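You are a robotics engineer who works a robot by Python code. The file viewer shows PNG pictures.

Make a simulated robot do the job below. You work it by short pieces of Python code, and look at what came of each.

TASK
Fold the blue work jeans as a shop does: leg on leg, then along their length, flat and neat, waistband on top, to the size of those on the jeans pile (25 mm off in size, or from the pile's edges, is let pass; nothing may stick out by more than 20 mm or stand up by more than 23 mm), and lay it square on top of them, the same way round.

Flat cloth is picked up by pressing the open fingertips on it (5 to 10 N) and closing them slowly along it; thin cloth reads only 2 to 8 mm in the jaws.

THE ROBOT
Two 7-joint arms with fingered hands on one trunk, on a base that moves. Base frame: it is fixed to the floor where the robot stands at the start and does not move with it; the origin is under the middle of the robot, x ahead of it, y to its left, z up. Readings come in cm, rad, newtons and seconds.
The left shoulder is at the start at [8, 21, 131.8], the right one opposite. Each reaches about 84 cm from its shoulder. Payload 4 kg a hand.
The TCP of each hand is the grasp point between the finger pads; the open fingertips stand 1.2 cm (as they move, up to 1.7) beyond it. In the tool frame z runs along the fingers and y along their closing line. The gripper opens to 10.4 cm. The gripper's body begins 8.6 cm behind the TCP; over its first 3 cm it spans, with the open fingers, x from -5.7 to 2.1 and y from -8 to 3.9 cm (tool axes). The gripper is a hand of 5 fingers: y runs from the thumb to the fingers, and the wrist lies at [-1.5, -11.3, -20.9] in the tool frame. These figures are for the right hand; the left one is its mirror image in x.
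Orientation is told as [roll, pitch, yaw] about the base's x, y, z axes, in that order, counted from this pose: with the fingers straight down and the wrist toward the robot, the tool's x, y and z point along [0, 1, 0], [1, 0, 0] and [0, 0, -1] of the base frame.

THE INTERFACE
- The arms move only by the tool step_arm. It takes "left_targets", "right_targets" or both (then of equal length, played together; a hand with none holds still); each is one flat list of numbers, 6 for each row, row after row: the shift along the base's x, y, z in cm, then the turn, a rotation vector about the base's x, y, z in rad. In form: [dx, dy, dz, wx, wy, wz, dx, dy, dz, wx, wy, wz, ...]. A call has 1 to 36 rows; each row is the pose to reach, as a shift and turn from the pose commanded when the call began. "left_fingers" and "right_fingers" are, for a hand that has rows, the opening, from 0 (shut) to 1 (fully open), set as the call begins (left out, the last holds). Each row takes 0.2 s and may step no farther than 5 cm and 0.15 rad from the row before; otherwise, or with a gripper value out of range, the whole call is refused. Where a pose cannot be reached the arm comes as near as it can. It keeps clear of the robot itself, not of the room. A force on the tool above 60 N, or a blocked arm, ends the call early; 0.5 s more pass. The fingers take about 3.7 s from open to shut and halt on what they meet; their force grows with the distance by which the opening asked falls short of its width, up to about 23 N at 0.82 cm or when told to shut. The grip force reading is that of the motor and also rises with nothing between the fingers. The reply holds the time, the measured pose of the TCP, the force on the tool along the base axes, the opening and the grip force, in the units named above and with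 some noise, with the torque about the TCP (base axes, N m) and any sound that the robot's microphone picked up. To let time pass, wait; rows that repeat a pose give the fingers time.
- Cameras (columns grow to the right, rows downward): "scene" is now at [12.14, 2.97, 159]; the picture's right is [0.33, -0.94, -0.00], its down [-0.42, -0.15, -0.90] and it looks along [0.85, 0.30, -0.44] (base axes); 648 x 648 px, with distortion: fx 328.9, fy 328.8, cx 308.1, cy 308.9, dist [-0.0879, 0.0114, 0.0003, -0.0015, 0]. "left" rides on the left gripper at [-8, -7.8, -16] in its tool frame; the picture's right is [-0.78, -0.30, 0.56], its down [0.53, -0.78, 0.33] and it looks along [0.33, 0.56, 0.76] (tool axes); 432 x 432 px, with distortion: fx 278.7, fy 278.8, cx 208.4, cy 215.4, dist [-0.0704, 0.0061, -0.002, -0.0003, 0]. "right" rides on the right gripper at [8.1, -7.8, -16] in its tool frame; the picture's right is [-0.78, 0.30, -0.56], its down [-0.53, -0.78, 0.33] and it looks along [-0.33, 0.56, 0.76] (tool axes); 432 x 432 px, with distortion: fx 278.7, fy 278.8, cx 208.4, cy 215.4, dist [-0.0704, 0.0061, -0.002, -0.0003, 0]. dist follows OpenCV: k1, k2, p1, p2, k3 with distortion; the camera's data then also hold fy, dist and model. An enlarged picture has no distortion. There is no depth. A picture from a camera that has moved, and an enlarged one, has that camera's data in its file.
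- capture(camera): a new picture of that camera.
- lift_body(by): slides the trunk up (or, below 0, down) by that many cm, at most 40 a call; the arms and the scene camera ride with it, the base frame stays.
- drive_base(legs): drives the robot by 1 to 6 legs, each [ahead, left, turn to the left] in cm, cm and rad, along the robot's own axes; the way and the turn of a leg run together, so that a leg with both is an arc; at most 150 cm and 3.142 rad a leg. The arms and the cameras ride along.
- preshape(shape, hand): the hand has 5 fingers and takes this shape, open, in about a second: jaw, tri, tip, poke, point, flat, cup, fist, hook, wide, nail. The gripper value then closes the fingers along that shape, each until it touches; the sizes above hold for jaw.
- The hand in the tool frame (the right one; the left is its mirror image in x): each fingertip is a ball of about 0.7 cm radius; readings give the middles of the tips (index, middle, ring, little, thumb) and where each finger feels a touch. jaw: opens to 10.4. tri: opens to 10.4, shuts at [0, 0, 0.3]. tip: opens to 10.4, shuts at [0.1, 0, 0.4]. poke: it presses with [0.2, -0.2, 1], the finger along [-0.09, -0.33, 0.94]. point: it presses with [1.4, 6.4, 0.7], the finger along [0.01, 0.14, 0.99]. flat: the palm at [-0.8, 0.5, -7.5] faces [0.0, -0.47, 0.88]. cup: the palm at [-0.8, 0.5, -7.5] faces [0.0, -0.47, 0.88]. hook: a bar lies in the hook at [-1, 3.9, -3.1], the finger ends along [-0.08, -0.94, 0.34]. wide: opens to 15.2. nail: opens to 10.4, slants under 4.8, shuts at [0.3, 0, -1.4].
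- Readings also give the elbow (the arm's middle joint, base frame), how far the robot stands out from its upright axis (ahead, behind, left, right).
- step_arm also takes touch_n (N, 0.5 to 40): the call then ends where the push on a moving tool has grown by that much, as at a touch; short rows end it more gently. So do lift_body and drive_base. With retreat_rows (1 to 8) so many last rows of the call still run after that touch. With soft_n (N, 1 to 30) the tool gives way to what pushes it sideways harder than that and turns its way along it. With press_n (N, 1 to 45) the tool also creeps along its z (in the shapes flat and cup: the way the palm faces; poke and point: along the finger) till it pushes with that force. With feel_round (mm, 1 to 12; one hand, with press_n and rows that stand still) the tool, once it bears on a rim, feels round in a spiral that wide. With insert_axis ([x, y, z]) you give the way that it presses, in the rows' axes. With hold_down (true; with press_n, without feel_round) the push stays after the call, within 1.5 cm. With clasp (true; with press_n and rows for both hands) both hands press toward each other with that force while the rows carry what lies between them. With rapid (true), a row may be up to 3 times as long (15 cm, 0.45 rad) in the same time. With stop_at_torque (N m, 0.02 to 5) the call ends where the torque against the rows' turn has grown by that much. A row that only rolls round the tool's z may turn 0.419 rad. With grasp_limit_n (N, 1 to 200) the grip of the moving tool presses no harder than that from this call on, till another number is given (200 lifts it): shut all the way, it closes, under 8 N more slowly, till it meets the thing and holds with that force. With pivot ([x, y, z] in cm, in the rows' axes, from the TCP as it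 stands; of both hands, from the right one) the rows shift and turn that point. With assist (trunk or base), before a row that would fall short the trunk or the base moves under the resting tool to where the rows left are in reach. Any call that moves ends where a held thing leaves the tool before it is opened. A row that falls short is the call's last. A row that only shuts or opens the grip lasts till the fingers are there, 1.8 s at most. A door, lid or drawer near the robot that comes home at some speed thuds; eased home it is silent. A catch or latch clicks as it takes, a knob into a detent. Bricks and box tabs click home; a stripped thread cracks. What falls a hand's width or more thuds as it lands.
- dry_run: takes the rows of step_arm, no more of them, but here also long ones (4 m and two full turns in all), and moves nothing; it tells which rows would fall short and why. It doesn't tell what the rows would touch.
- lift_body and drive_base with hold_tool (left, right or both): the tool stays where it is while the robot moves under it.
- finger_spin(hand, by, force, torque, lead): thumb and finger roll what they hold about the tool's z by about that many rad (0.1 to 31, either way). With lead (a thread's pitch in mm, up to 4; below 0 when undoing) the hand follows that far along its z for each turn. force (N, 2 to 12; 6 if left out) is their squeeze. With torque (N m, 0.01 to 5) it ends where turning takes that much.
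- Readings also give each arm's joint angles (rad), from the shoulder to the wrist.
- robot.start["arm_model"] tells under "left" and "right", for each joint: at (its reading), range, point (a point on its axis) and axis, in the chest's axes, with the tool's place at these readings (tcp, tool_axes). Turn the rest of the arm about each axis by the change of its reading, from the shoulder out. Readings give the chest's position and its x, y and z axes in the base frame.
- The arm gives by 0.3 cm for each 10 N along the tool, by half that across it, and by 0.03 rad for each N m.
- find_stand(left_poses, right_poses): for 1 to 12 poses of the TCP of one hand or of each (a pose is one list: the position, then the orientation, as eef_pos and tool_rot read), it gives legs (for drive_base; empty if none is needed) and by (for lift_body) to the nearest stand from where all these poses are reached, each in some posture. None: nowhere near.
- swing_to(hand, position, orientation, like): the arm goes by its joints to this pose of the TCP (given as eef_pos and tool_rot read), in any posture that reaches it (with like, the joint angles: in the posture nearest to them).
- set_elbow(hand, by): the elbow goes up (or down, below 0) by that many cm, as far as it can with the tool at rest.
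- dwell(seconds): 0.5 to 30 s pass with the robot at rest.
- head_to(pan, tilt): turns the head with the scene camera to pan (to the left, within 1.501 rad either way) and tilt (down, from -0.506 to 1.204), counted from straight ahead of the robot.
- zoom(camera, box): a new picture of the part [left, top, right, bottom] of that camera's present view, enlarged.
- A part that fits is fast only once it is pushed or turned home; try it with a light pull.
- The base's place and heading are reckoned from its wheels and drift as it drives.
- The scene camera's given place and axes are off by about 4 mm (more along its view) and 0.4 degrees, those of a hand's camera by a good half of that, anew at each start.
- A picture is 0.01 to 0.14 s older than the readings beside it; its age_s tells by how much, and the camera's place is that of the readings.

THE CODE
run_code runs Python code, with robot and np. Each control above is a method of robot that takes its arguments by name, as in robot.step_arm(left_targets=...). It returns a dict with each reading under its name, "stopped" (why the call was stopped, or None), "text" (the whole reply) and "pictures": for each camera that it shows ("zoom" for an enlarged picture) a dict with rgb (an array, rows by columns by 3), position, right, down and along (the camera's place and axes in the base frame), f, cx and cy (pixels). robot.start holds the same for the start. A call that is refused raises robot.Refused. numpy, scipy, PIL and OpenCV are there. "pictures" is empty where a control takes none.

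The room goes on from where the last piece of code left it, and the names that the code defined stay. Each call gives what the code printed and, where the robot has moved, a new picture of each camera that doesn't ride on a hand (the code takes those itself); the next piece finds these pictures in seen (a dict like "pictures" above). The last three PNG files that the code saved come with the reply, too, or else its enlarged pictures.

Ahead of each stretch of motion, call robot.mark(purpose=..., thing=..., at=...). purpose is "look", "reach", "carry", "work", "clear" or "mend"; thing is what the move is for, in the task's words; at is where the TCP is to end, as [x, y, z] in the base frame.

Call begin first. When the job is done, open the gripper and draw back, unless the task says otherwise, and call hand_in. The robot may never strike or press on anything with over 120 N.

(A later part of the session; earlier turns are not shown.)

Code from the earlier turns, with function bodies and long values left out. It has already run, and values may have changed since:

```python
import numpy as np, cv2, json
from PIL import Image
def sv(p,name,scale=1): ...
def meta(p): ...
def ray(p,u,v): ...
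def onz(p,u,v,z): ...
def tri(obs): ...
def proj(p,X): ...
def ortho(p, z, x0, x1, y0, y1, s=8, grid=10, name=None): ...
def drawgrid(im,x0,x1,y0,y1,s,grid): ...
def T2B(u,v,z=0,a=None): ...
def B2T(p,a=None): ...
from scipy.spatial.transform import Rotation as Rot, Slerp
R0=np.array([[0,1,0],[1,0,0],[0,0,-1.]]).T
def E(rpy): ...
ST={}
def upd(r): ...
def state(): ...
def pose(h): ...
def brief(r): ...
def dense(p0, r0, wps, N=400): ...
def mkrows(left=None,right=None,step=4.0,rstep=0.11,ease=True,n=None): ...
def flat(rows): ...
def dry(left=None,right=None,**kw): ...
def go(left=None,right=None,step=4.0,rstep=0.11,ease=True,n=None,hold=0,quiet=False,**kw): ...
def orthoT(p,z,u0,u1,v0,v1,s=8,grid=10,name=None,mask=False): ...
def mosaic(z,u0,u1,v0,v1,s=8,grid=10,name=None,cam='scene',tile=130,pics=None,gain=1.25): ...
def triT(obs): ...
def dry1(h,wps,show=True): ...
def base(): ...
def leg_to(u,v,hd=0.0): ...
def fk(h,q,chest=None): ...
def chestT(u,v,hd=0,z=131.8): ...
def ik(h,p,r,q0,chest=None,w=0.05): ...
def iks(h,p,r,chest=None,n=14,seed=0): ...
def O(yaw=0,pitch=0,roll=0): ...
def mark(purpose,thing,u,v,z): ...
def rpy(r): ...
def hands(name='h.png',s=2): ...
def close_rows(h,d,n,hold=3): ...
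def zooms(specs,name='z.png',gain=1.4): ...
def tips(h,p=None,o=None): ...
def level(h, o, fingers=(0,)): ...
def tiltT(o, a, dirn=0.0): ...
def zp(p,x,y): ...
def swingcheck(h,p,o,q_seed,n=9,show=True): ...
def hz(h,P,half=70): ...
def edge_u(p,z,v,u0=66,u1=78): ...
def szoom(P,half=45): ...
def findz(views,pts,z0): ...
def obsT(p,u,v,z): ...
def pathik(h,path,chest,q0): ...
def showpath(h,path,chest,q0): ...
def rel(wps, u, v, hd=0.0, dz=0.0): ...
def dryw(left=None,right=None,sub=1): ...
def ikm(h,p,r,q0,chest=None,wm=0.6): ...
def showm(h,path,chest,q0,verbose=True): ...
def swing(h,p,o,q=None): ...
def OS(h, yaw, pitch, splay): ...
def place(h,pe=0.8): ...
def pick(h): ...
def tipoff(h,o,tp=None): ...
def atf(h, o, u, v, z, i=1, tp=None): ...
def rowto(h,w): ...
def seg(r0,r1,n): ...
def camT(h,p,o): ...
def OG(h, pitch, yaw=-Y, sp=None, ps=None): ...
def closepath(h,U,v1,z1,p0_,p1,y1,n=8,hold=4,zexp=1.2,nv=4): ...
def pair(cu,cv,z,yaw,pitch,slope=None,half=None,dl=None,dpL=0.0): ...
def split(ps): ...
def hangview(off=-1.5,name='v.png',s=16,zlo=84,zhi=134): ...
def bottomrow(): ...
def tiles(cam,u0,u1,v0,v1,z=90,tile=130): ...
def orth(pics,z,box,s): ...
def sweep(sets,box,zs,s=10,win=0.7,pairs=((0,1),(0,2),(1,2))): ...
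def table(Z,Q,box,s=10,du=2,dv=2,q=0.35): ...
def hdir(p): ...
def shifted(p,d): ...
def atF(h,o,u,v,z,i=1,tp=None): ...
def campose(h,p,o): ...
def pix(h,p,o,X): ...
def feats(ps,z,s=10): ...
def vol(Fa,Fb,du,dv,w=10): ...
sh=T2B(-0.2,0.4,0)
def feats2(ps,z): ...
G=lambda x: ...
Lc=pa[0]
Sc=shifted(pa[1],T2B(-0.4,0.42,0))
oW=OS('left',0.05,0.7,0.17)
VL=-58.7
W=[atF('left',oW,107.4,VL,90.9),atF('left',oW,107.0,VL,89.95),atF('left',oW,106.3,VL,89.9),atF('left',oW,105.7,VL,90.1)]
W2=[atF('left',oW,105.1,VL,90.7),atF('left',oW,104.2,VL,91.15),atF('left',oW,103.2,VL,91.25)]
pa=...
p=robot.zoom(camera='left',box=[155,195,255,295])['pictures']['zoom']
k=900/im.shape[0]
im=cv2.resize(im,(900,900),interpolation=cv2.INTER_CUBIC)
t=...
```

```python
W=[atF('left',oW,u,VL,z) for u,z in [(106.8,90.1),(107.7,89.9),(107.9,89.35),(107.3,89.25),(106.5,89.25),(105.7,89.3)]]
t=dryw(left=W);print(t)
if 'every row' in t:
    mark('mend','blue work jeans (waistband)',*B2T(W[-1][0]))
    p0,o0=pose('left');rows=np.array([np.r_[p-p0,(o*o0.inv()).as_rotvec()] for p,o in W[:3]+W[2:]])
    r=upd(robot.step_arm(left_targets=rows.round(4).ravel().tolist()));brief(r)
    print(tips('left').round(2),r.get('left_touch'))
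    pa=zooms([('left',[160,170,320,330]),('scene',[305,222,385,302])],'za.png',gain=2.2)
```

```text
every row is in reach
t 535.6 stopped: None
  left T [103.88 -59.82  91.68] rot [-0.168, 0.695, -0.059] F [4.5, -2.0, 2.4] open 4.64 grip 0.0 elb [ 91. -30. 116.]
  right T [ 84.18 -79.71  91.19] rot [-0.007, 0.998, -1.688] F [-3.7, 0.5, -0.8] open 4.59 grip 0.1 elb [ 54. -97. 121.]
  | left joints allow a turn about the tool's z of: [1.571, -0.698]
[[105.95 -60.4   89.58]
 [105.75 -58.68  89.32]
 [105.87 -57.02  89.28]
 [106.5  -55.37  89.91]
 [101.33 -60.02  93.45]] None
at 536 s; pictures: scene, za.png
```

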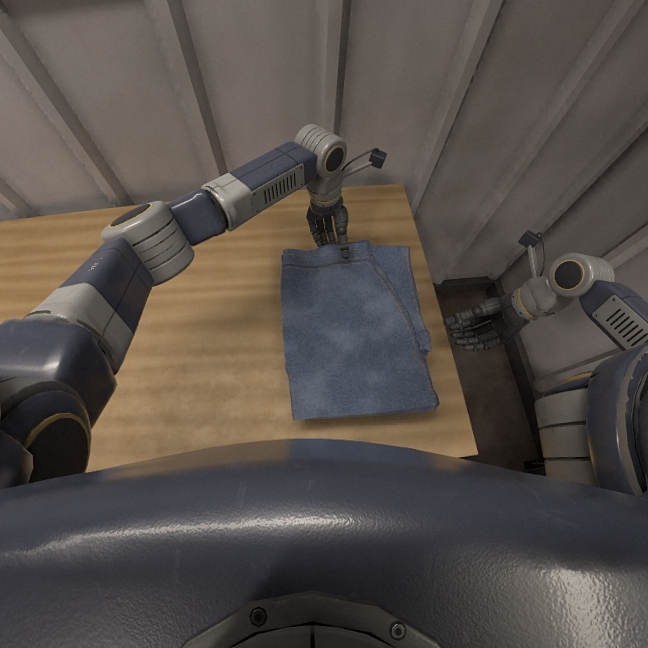

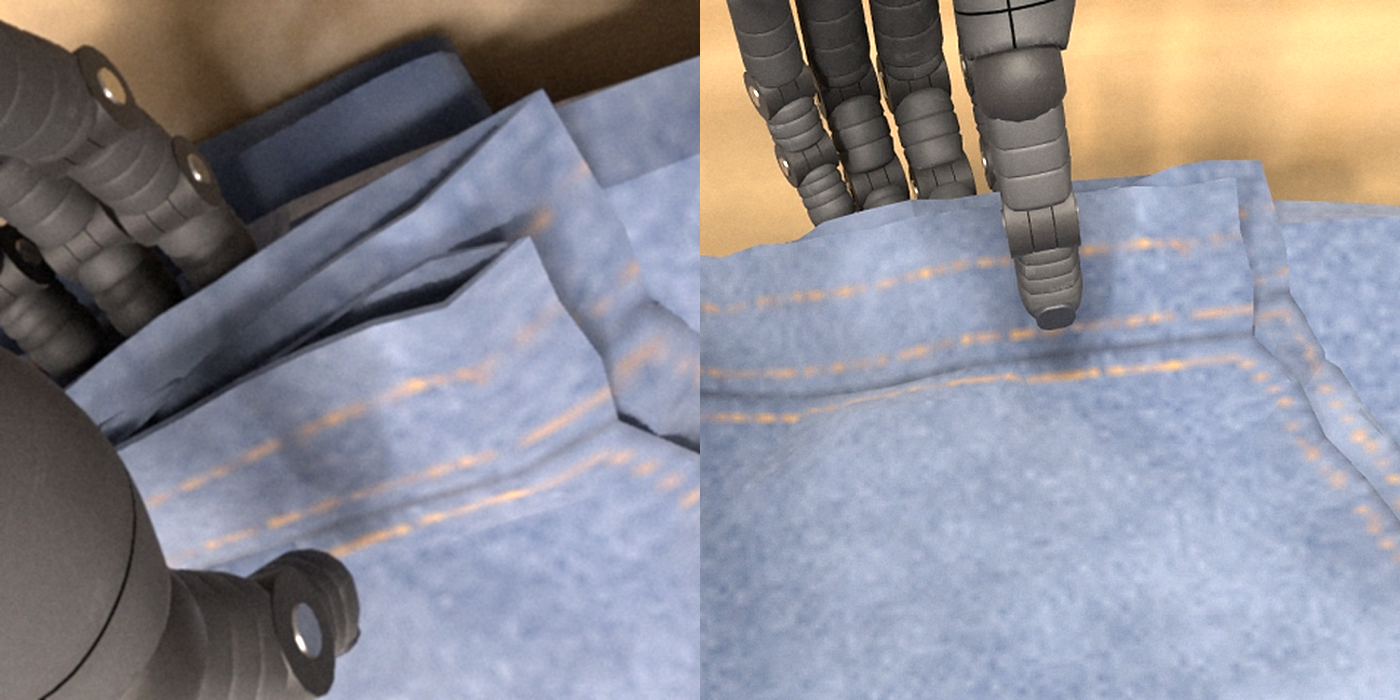

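```python
W=[atF('left',oW,u,VL,z) for u,z in [(105.0,89.5),(104.7,90.2),(104.6,90.9),(104.2,91.4),(103.4,91.5),(102.9,91.5)]]
mark('reach','blue work jeans (waistband)',*B2T(W[-1][0]))
p0,o0=pose('left');rows=np.array([np.r_[p-p0,(o*o0.inv()).as_rotvec()] for p,o in W])
r=upd(robot.step_arm(left_targets=rows.round(4).ravel().tolist()));brief(r)
print(tips('left').round(2),r.get('left_touch'))
pa=zooms([('left',[160,150,340,330]),('scene',[305,222,385,302])],'za.png',gain=2.2)
```

```text
t 537.2 stopped: None
  left T [101.02 -59.82  93.86] rot [-0.174, 0.703, -0.063] F [5.0, -2.2, 0.7] open 4.67 grip 0.0 elb [ 90. -28. 116.]
  right T [ 84.17 -79.72  91.19] rot [-0.007, 0.998, -1.688] F [-3.8, 0.5, -0.8] open 4.59 grip 0.2 elb [ 54. -97. 121.]
  | left joints allow a turn about the tool's z of: [1.745, -0.873]
[[103.21 -60.37  91.66]
 [102.95 -58.78  91.42]
 [102.98 -57.03  91.43]
 [103.62 -55.39  92.05]
 [ 98.48 -60.01  95.65]] None
at 537 s; pictures: scene, za.png
```

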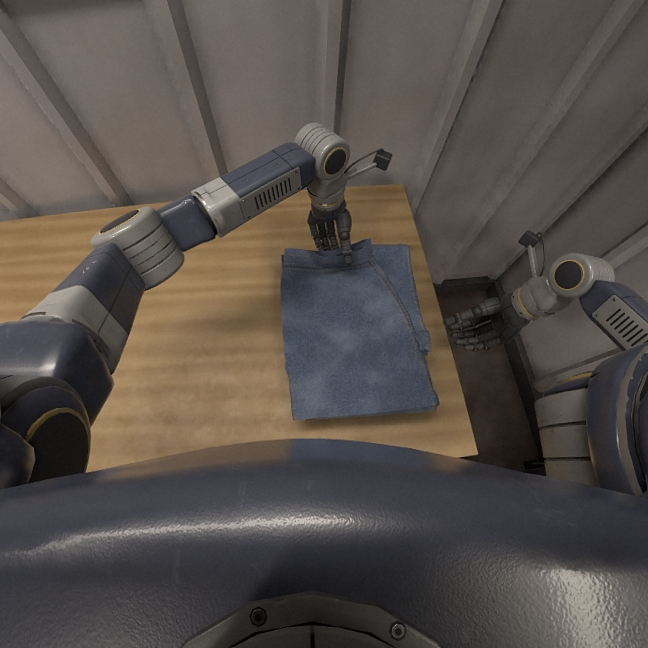

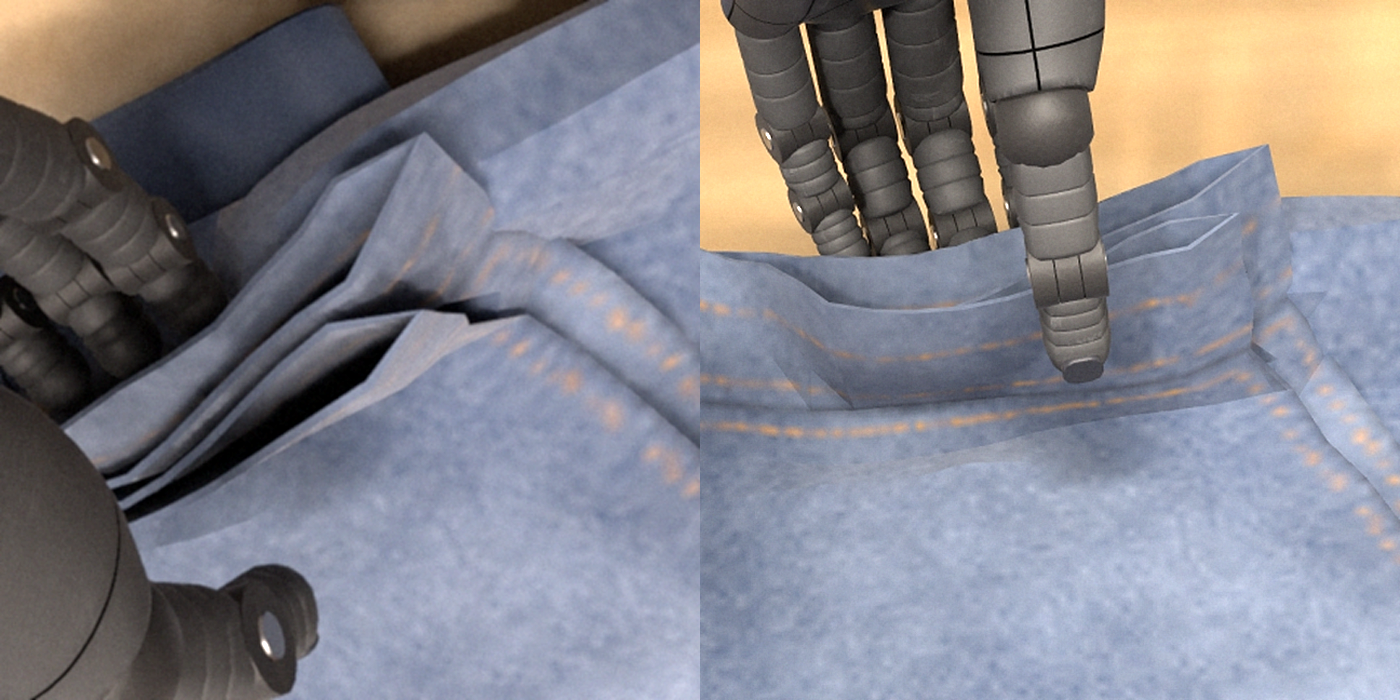

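```python
def closeF(h,o1,f1,y1,lim,n=8,hold=4,nv=5):
    p0,o0=pose(h);t0=np.array(ST[h+'_fingertips'][1]);t1=np.array([t0[0],y1,0.45]);f0=tips(h)[1];f1=np.array(f1);rv=(o1*o0.inv()).as_rotvec();rows=[]
    for k in range(1,n+1):
        s=k/n;q=min(1,k/nv);o=Rot.from_rotvec(rv*q)*o0;d=B2T(o.as_matrix()@R0@(t0+(t1-t0)*s))
        rows.append(np.r_[T2B(*(f0+(f1-f0)*q-d))-p0,rv*q])
    rows=np.array(rows+[rows[-1]]*hold)
    r=upd(robot.step_arm(**{h+'_targets':rows.round(4).ravel().tolist(),h+'_fingers':0.0,'grasp_limit_n':lim}));brief(r);print(tips(h).round(2));return r
oW=OS('left',0.05,0.62,0.17)
mark('reach','blue work jeans (waistband)',102.3,-59.8,92.5)
r=closeF('left',oW,[102.8,VL,91.6],0.8,12)
pa=zooms([('left',[160,150,340,330]),('scene',[305,222,385,302])],'za.png',gain=2.2)
```

```text
t 540.2 stopped: None
  left T [102.55 -59.73  92.61] rot [-0.173, 0.62, -0.061] F [2.1, -2.2, 2.7] open 0.0 grip 11.7 elb [ 91. -28. 116.]
  right T [ 84.17 -79.72  91.19] rot [-0.007, 0.998, -1.688] F [-3.5, 0.4, -0.8] open 4.59 grip 0.1 elb [ 54. -97. 121.]
  | left joints allow a turn about the tool's z of: [1.745, -0.873]
[[102.71 -60.41  92.08]
 [102.49 -58.74  91.81]
 [102.18 -56.98  92.04]
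 [102.77 -55.31  92.79]
 [101.03 -59.88  93.13]]
at 540 s; pictures: scene, za.png
```

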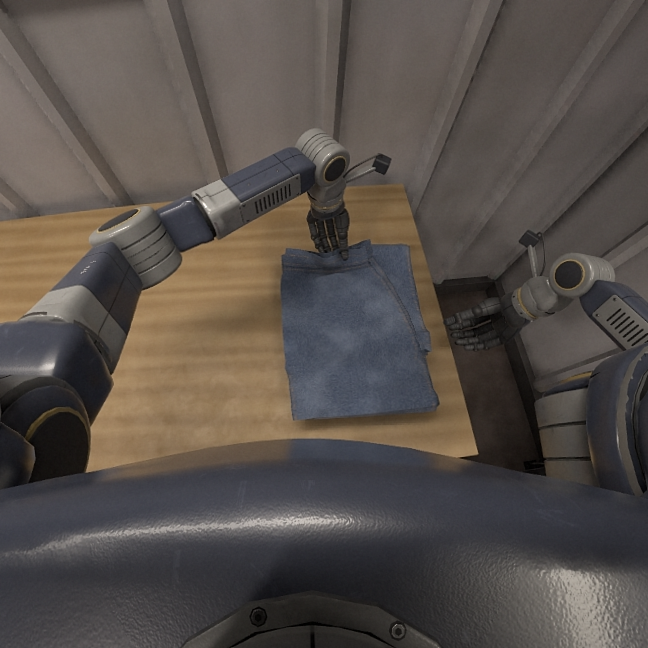

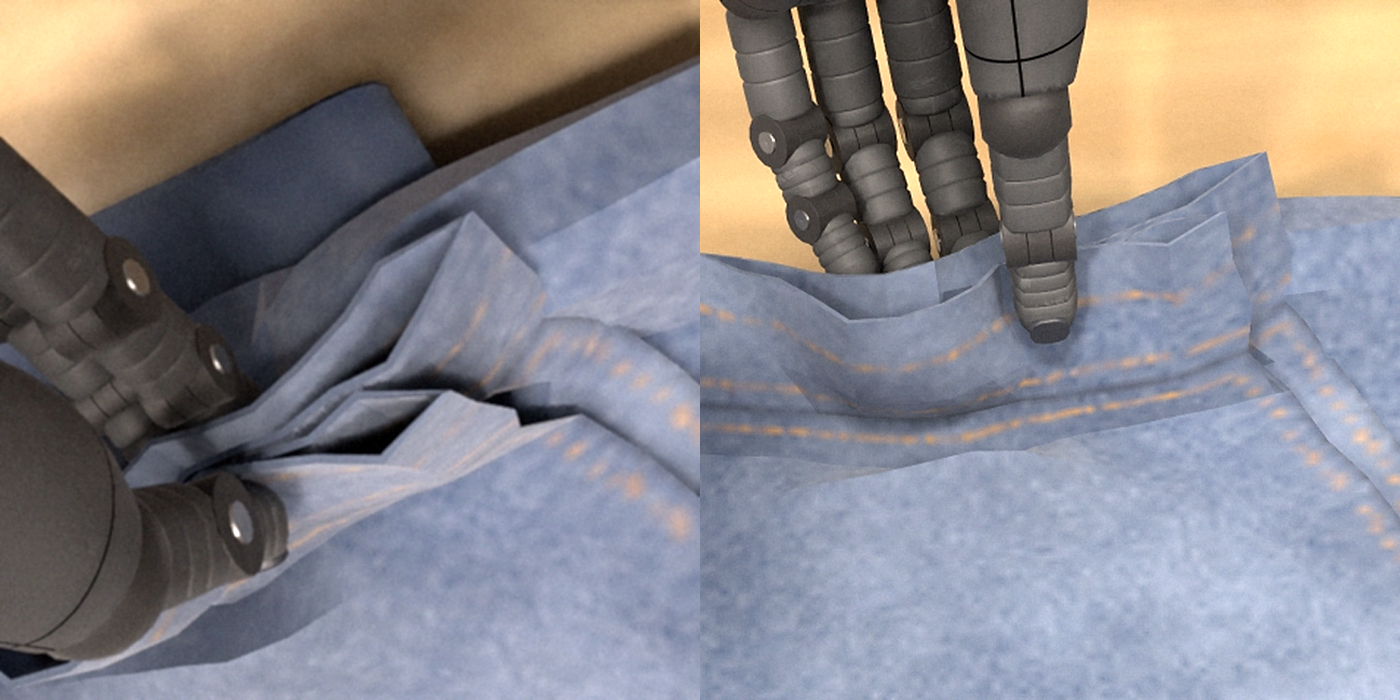

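```python
def OW(p): return OS('left',0.05,p,0.17)
path=[(102.2,95,0.62),(100.9,98,0.62),(98.3,101.5,0.6),(93.8,106.3,0.56),(88.8,111.2,0.51),(83.8,115.8,0.46),(79.5,119.3,0.42)]
W=[(T2B(u,-59.5,z),OW(p)) for u,z,p in path]
t=dryw(left=W);print(t)
if 'every row' in t:
    mark('mend','blue work jeans (waist flap)',79.5,-59.5,119.3)
    r=go(left=W,step=2.2,rstep=0.08)
    L,R=hands()
```

```text
every row is in reach
t 544.4 stopped: None
  left T [ 79.41 -59.52 119.28] rot [-0.166, 0.421, -0.058] F [1.1, -2.3, -6.1] open 0.0 grip 12.1 elb [ 93. -30. 138.]
  right T [ 84.17 -79.74  91.17] rot [-0.007, 0.998, -1.688] F [-2.4, 0.6, -0.9] open 4.59 grip 0.2 elb [ 54. -97. 121.]
  | left joints allow a turn about the tool's z of: [4.538, -1.222]
at 545 s; pictures: scene, h.png
```

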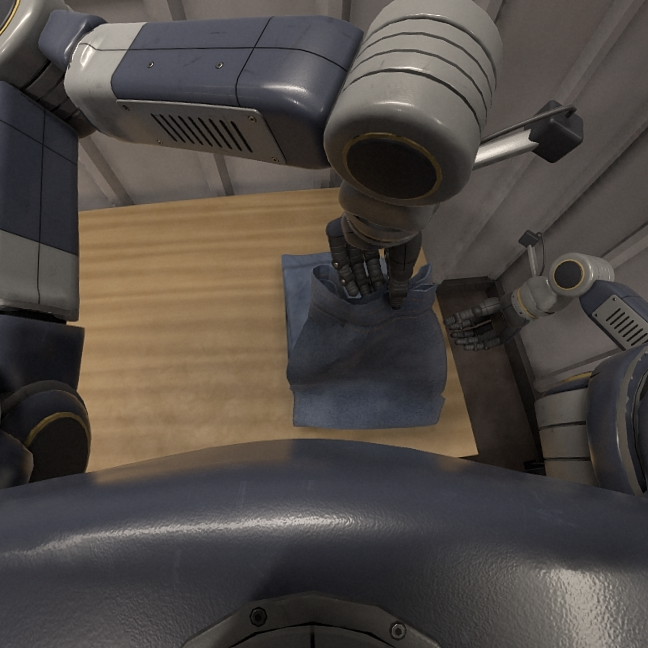

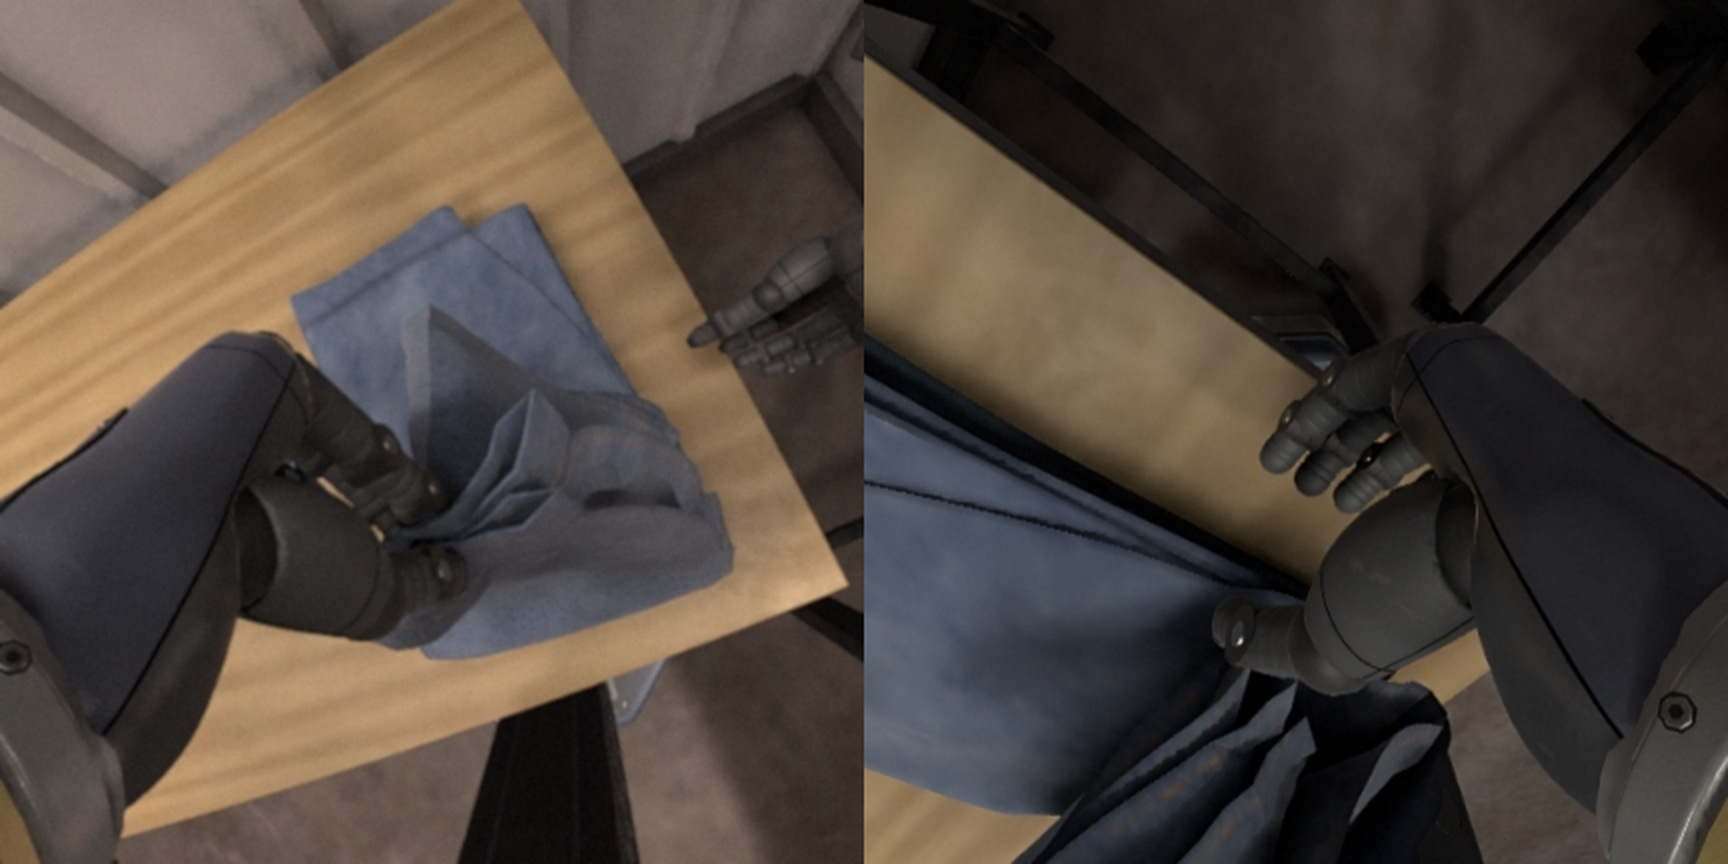

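```python
pa=zooms([('left',[130,90,390,350]),('scene',[265,225,475,435])],'za.png',gain=2.0)
pb=zooms([('right',[60,260,320,432])],'zb.png',gain=3.0)
pc=zooms([('left',[170,140,300,290]),('scene',[305,235,445,345])],'zc.png',gain=2.4)
```

```text
at 548 s; pictures: za.png, zb.png, zc.png
```

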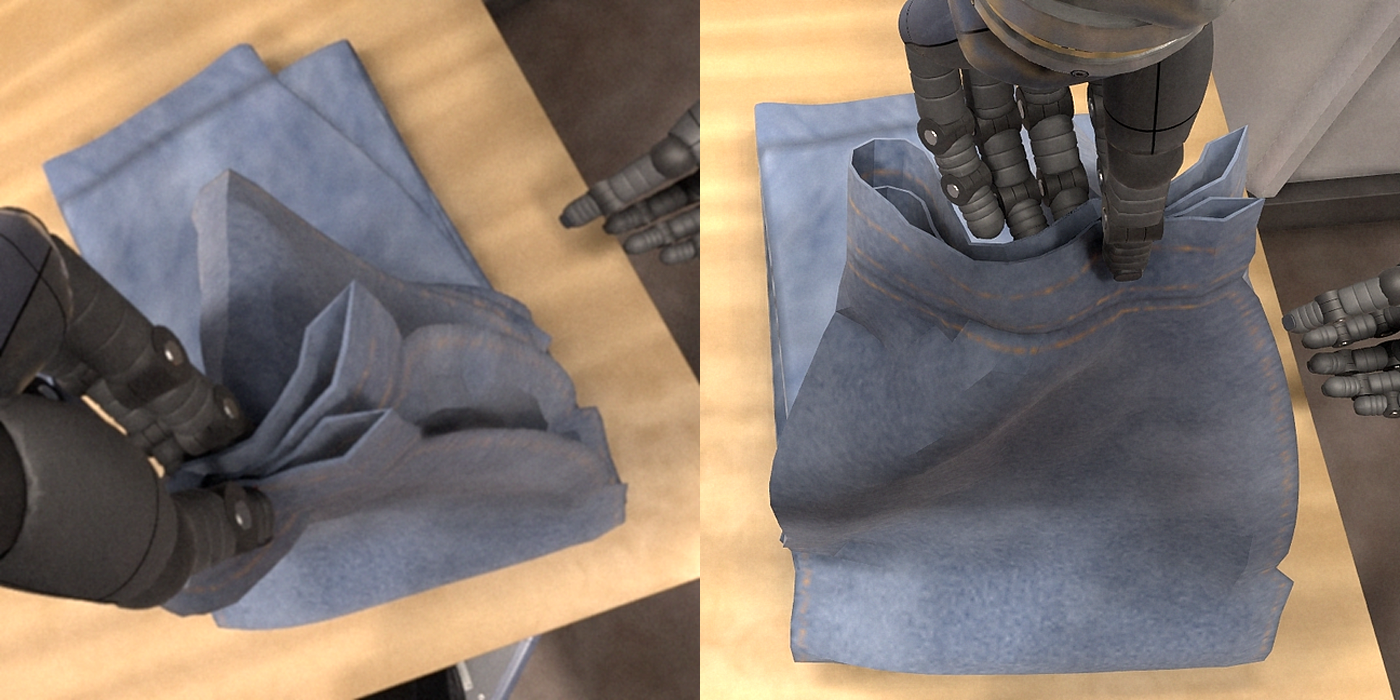

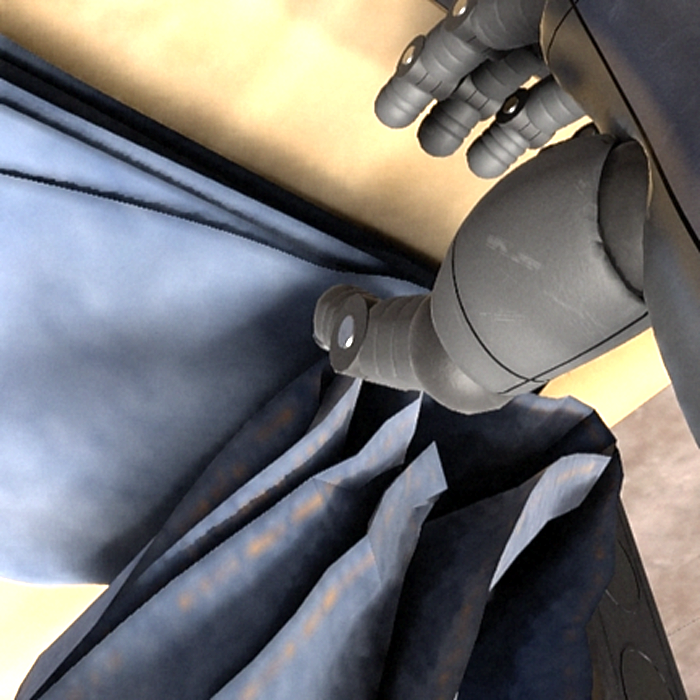

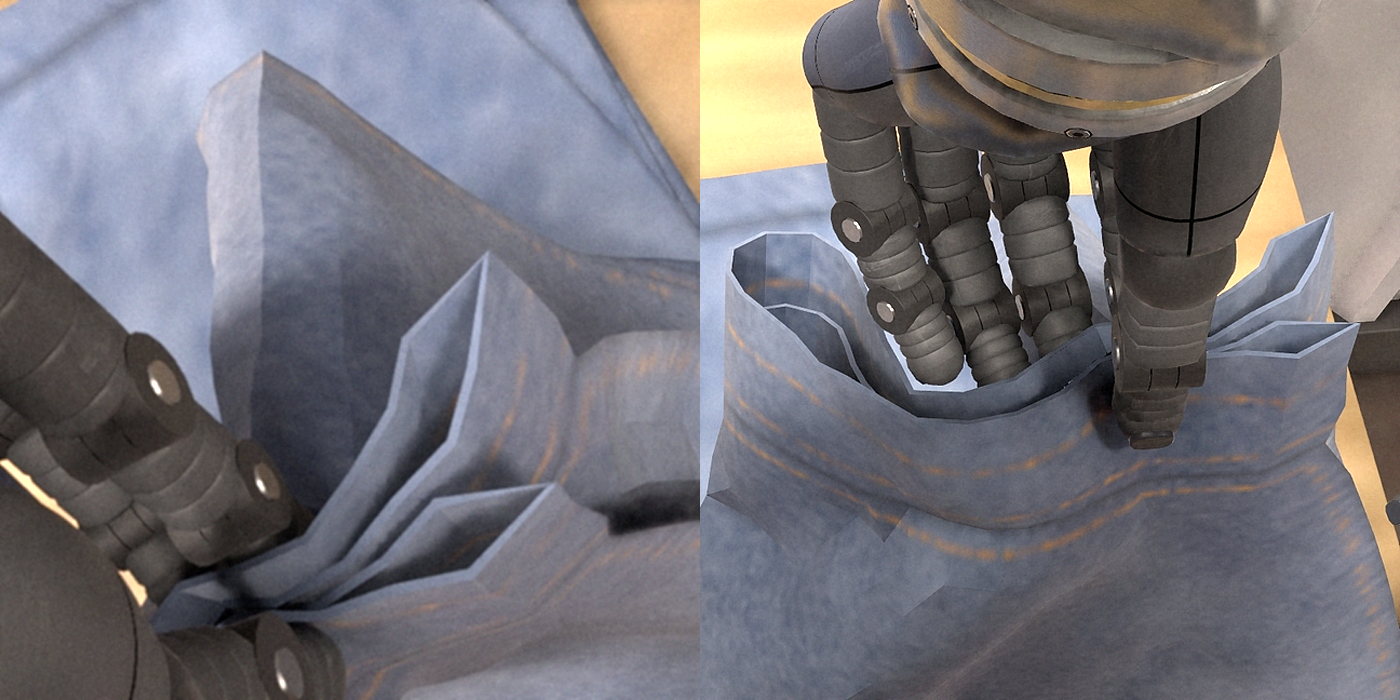

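```python
pc=zooms([('left',[170,130,300,260]),('left',[270,170,380,300])],'zc.png',gain=2.4)
pd=zooms([('right',[0,282,150,432]),('right',[150,282,300,432])],'zd.png',gain=3.2)
pe=zooms([('scene',[385,340,475,435]),('scene',[265,340,355,435])],'ze.png',gain=2.2)
print(B2T(pc[0]['position']),B2T(pd[0]['position']));print(tips('left').round(2))
```

```text
[ 79.57085151 -64.76628823 138.1       ] [ 92.20926576 -89.01542399 106.33      ]
[[ 79.68 -60.19 118.78]
 [ 79.52 -58.49 118.37]
 [ 79.16 -56.76 118.7 ]
 [ 79.59 -55.11 119.57]
 [ 77.96 -59.6  119.49]]
at 548 s; pictures: zc.png, zd.png, ze.png
```

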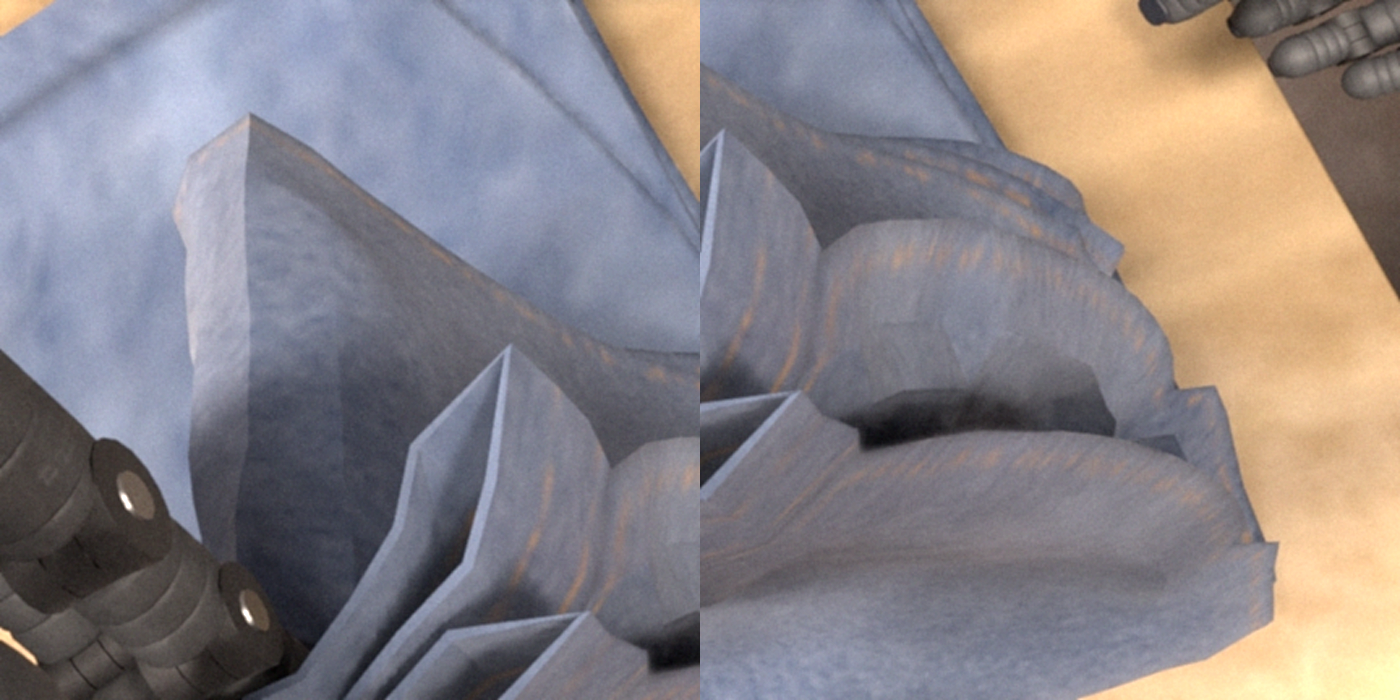

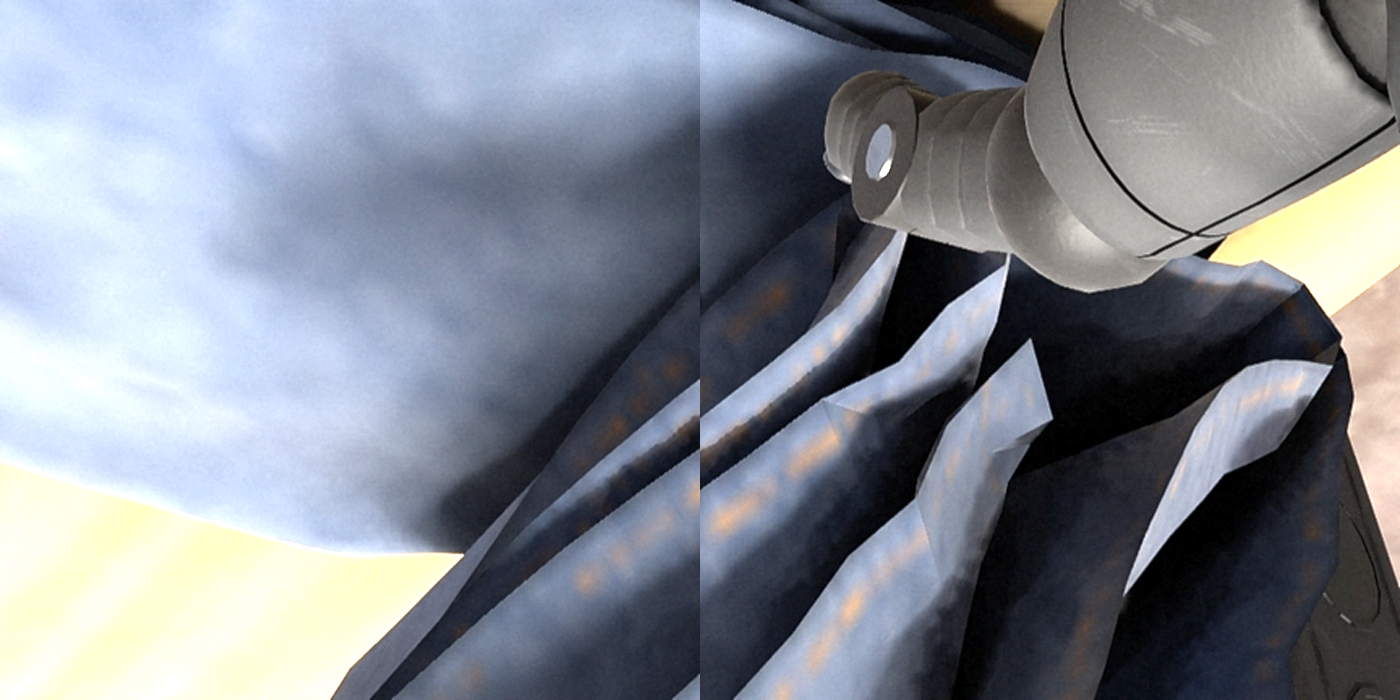

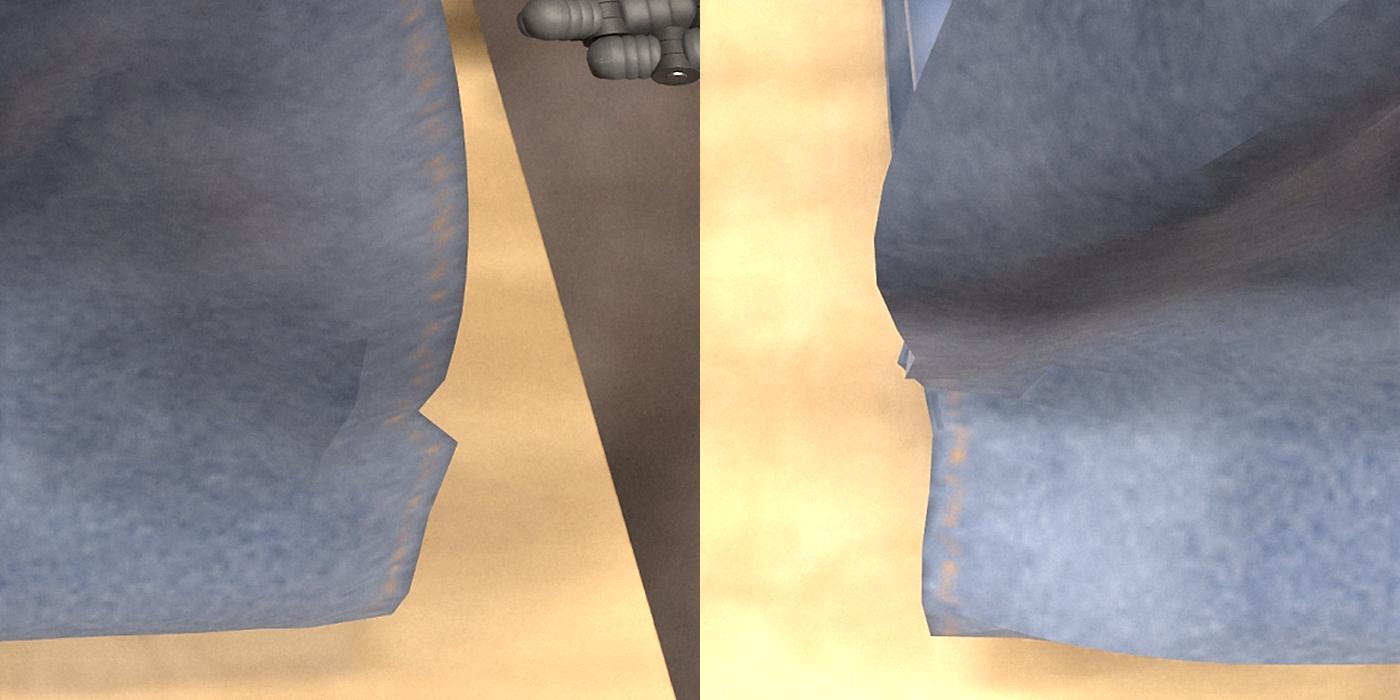

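```python
pin=T2B(78.8,-59.2,119)
for nm,(x,y) in {'knee corner':(250,114),'knee corner outer':(185,165),'mid nose':(245,400)}.items():
    print(nm)
    for z in (118,116,114,112,110,108,106):
        X=onz(*zp(pc[0],x,y),z);print('  ',B2T(X).round(1),round(np.linalg.norm(X-pin),1))
print('hem upper corner',triT([zp(pc[1],412,275),zp(pd[1],310,255)]))
print('hem lower corner',triT([zp(pc[1],425,245),zp(pd[1],207,232)]))
print('W lower kink',triT([zp(pc[1],514,387),zp(pd[1],352,418)]),triT([zp(pc[1],514,387),zp(pd[1],630,365)]))
Se=shifted(pe[0],sh);Sf=shifted(pe[1],sh)
print('W upper kink',triT([zp(pc[1],579,542),zp(Se,457,442)]))
print('near right',triT([zp(pc[1],573,620),zp(Se,395,612)]))
print('near left',[B2T(onz(*zp(Sf,231,635),z)).round(1) for z in (88,90)],'mid',[B2T(onz(*zp(Sf,650,663),z)).round(1) for z in (89,92)])
```

```text
knee corner
   [ 87.2 -62.9 118. ] 9.3
   [ 88.  -62.7 116. ] 10.3
   [ 88.7 -62.6 114. ] 11.6
   [ 89.5 -62.4 112. ] 13.2
   [ 90.3 -62.2 110. ] 14.9
   [ 91. -62. 108.] 16.7
   [ 91.8 -61.8 106. ] 18.6
knee corner outer
   [ 87.  -61.8 118. ] 8.7
   [ 87.8 -61.5 116. ] 9.7
   [ 88.5 -61.2 114. ] 11.1
   [ 89.2 -60.9 112. ] 12.7
   [ 90.  -60.6 110. ] 14.4
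   [ 90.7 -60.3 108. ] 16.3
   [ 91.5 -60.  106. ] 18.2
mid nose
   [ 83.5 -61.2 118. ] 5.2
   [ 83.9 -60.8 116. ] 6.2
   [ 84.3 -60.5 114. ] 7.6
   [ 84.7 -60.1 112. ] 9.2
   [ 85.1 -59.7 110. ] 11.0
   [ 85.5 -59.4 108. ] 12.9
   [ 85.9 -59.  106. ] 14.8
hem upper corner (array([ 77.58, -73.36,  90.19]), [0.13, 0.13])
hem lower corner (array([ 79.07, -73.46,  90.53]), [0.85, 0.85])
W lower kink (array([ 74.8 , -73.07,  92.69]), [1.21, 1.21]) (array([ 72.74, -75.22,  91.71]), [1.49, 1.49])
W upper kink (array([ 69.39, -73.42,  93.14]), [0.07, 0.07])
near right (array([ 65.85, -73.4 ,  86.63]), [0.02, 0.02])
near left [array([ 68.3, -46.1,  88. ]), array([ 68.1, -46.1,  90. ])] mid [array([ 66.5, -56.5,  89. ]), array([ 66.4, -56.1,  92. ])]
at 548 s; pictures: none, as the robot has not moved
```

```python
def OA(yv,zv):
    z=T2B(*zv);z/=np.linalg.norm(z);y=T2B(*yv);y=y-z*(y@z);y/=np.linalg.norm(y);x=np.cross(y,z)
    return Rot.from_matrix(np.c_[x,y,z]@np.linalg.inv(R0))
def axT(o): M=o.as_matrix()@R0;return [B2T(M[:,i]).round(2).tolist() for i in range(3)]
K=np.array([89.5,-61.8,107.3])
cands={'a':((-0.14,0.92,-0.33),(-0.55,-0.35,-0.76)),'b':((0.3,0.9,-0.3),(-0.6,-0.05,-0.8)),'c':((0.45,0.8,-0.35),(-0.55,0.05,-0.83)),'d':((0.1,0.95,-0.1),(-0.6,0.0,-0.8)),'e':((0.3,0.9,-0.1),(-0.75,0.2,-0.6))}
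for k,(yv,zv) in cands.items():
    o=OA(yv,zv);z=np.array(axT(o)[2]);pre=T2B(*(K-7*z));g=T2B(*K)
    o0=pose('right')[1];rv=(o*o0.inv()).as_rotvec()
    W=[(T2B(92,-82,98),Rot.from_rotvec(rv*0.3)*o0),(T2B(99,-74,110),Rot.from_rotvec(rv*0.7)*o0),(pre,o),(g,o),(T2B(86,-69,114),Rot.from_rotvec((OS('right',0,0.42,0.42)*o.inv()).as_rotvec()*0.5)*o),(T2B(79,-73.5,118.5),OS('right',0,0.42,0.42))]
    print(k,axT(o),'turn',round(np.linalg.norm(rv),2),'cam',camT('right',g,o).round(0),camT('right',pre,o).round(0),'wrist',B2T(g+o.as_matrix()@R0@[-1.5,-11.3,-20.9]).round(0));print('   ',dryw(right=W))
print(axT(pose('left')[1]),axT(pose('right')[1]))
```

```text
a [[-0.82, 0.08, 0.56], [-0.14, 0.93, -0.33], [-0.55, -0.35, -0.76]] turn 2.89 cam [ 93. -63. 127.] [ 97. -60. 132.] wrist [104. -65. 126.]
    every row is in reach
b [[-0.74, 0.42, 0.53], [0.31, 0.91, -0.29], [-0.6, -0.05, -0.8]] turn 2.5 cam [ 91. -65. 127.] [ 95. -64. 132.] wrist [100. -72. 126.]
    every row is in reach
c [[-0.66, 0.58, 0.47], [0.51, 0.81, -0.29], [-0.55, 0.05, -0.83]] turn 2.33 cam [ 89. -64. 127.] [ 93. -65. 132.] wrist [ 96. -73. 127.]
    every row is in reach
d [[-0.79, 0.15, 0.59], [0.12, 0.99, -0.09], [-0.6, 0.0, -0.8]] turn 2.72 cam [ 92. -68. 126.] [ 96. -68. 131.] wrist [102. -73. 124.]
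    every row is in reach
e [[-0.56, 0.27, 0.79], [0.33, 0.94, -0.1], [-0.76, 0.2, -0.61]] turn 2.41 cam [ 95. -70. 124.] [100. -72. 128.] wrist [103. -77. 120.]
    every row is in reach
[[-0.12, 0.98, -0.15], [0.91, 0.05, -0.41], [-0.39, -0.19, -0.9]] [[1.0, -0.0, -0.0], [-0.0, -0.54, -0.84], [-0.0, 0.84, -0.54]]
at 548 s; pictures: scene
```

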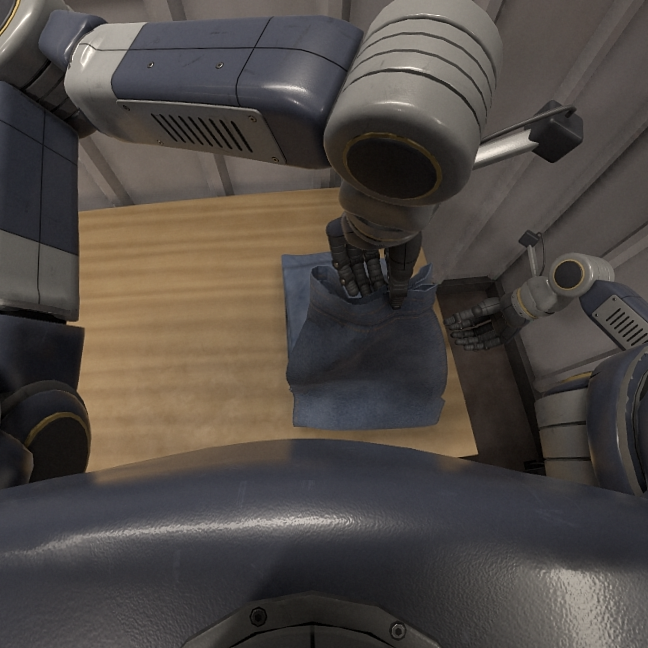

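```python
oK=OA((0.25,0.92,-0.25),(-0.6,-0.05,-0.8));zK=np.array(axT(oK)[2])
o0=pose('right')[1];rv=(oK*o0.inv()).as_rotvec()
W=[(T2B(92,-82,98),Rot.from_rotvec(rv*0.3)*o0),(T2B(99,-74,110),Rot.from_rotvec(rv*0.7)*o0),(T2B(*(K-8.5*zK+[0,-0.5,0])),oK)]
t=dryw(right=W);print(t)
if 'every row' in t:
    mark('mend','blue work jeans (knee fold)',*K)
    r=go(right=W,step=3.5,rstep=0.12,right_fingers=0.8)
    print(tips('right').round(1))
    L,R=hands()
```

```text
every row is in reach
t 552.7 stopped: None
  left T [ 79.44 -59.48 119.28] rot [-0.166, 0.422, -0.059] F [1.2, -2.0, -5.5] open 0.0 grip 12.3 elb [ 93. -30. 138.]
  right T [ 94.6  -61.85 114.12] rot [0.606, 0.251, 1.199] F [0.3, 0.8, -0.2] open 8.45 grip 0.0 elb [ 82. -90. 126.]
  | right joints allow a turn about the tool's z of: [2.269, -0.873]
[[ 95.1 -57.1 112.9]
 [ 96.4 -57.7 112. ]
 [ 97.8 -58.2 111.4]
 [100.  -58.7 111.7]
 [ 93.2 -66.6 115.2]]
at 553 s; pictures: scene, h.png
```

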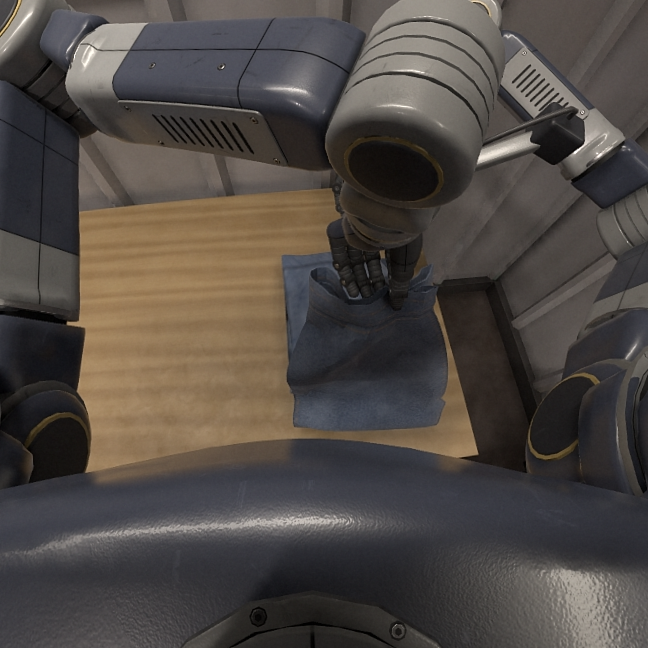

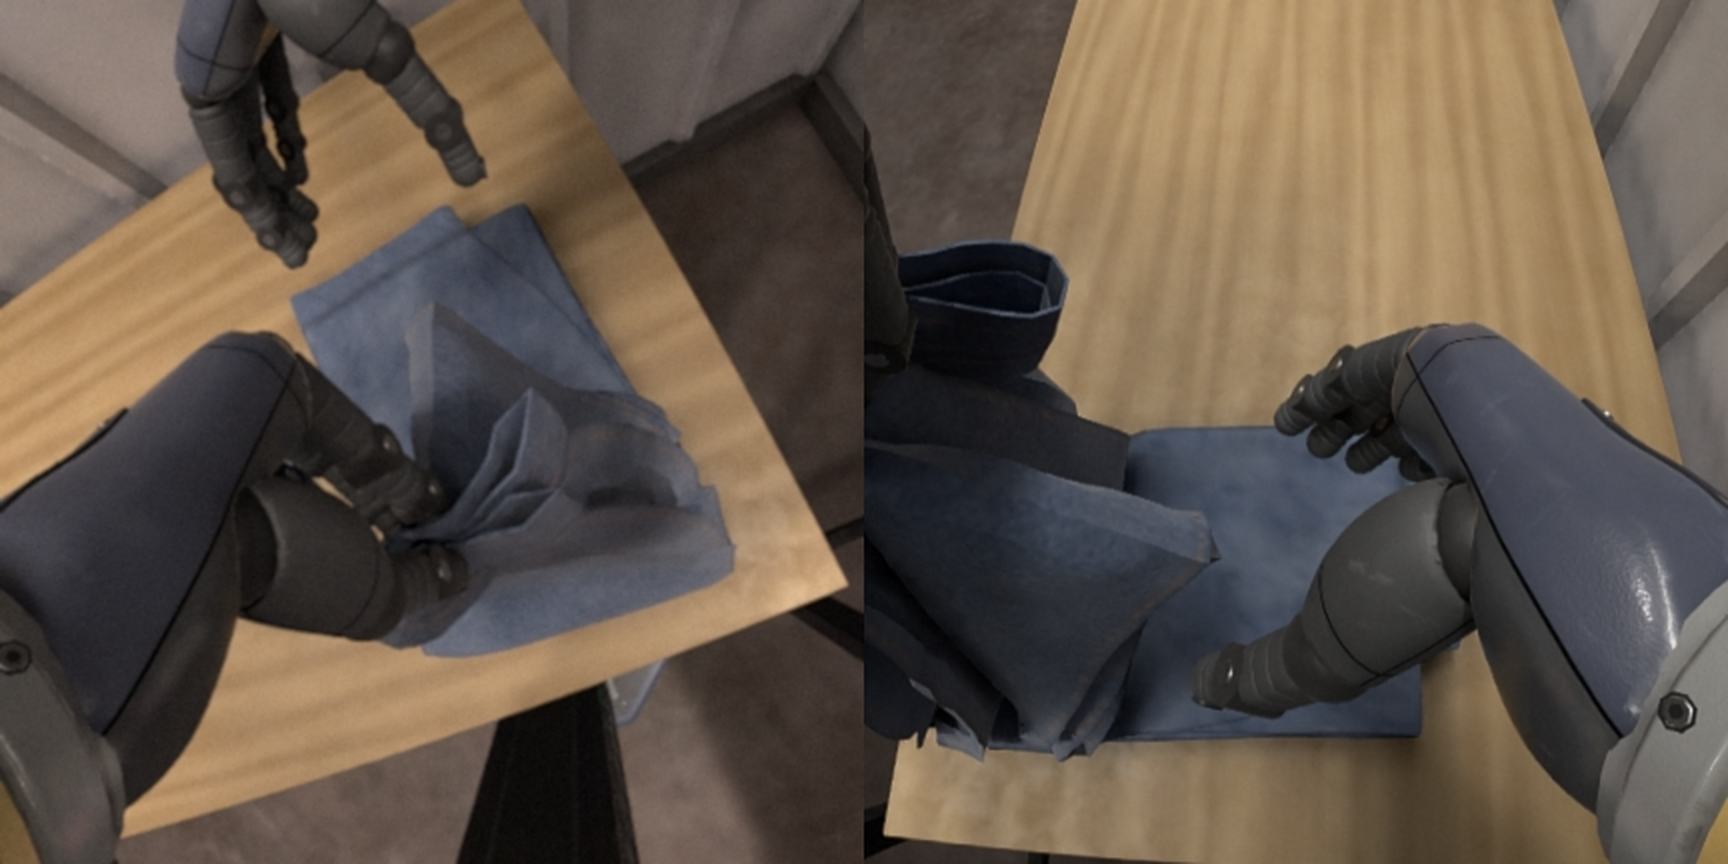

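```python
pc=zooms([('left',[180,130,290,240]),('right',[80,220,200,340])],'zc.png',gain=2.8)
pd=zooms([('right',[0,110,150,260]),('right',[0,290,150,400])],'zd.png',gain=3.6)
```

```text
at 553 s; pictures: zc.png, zd.png
```

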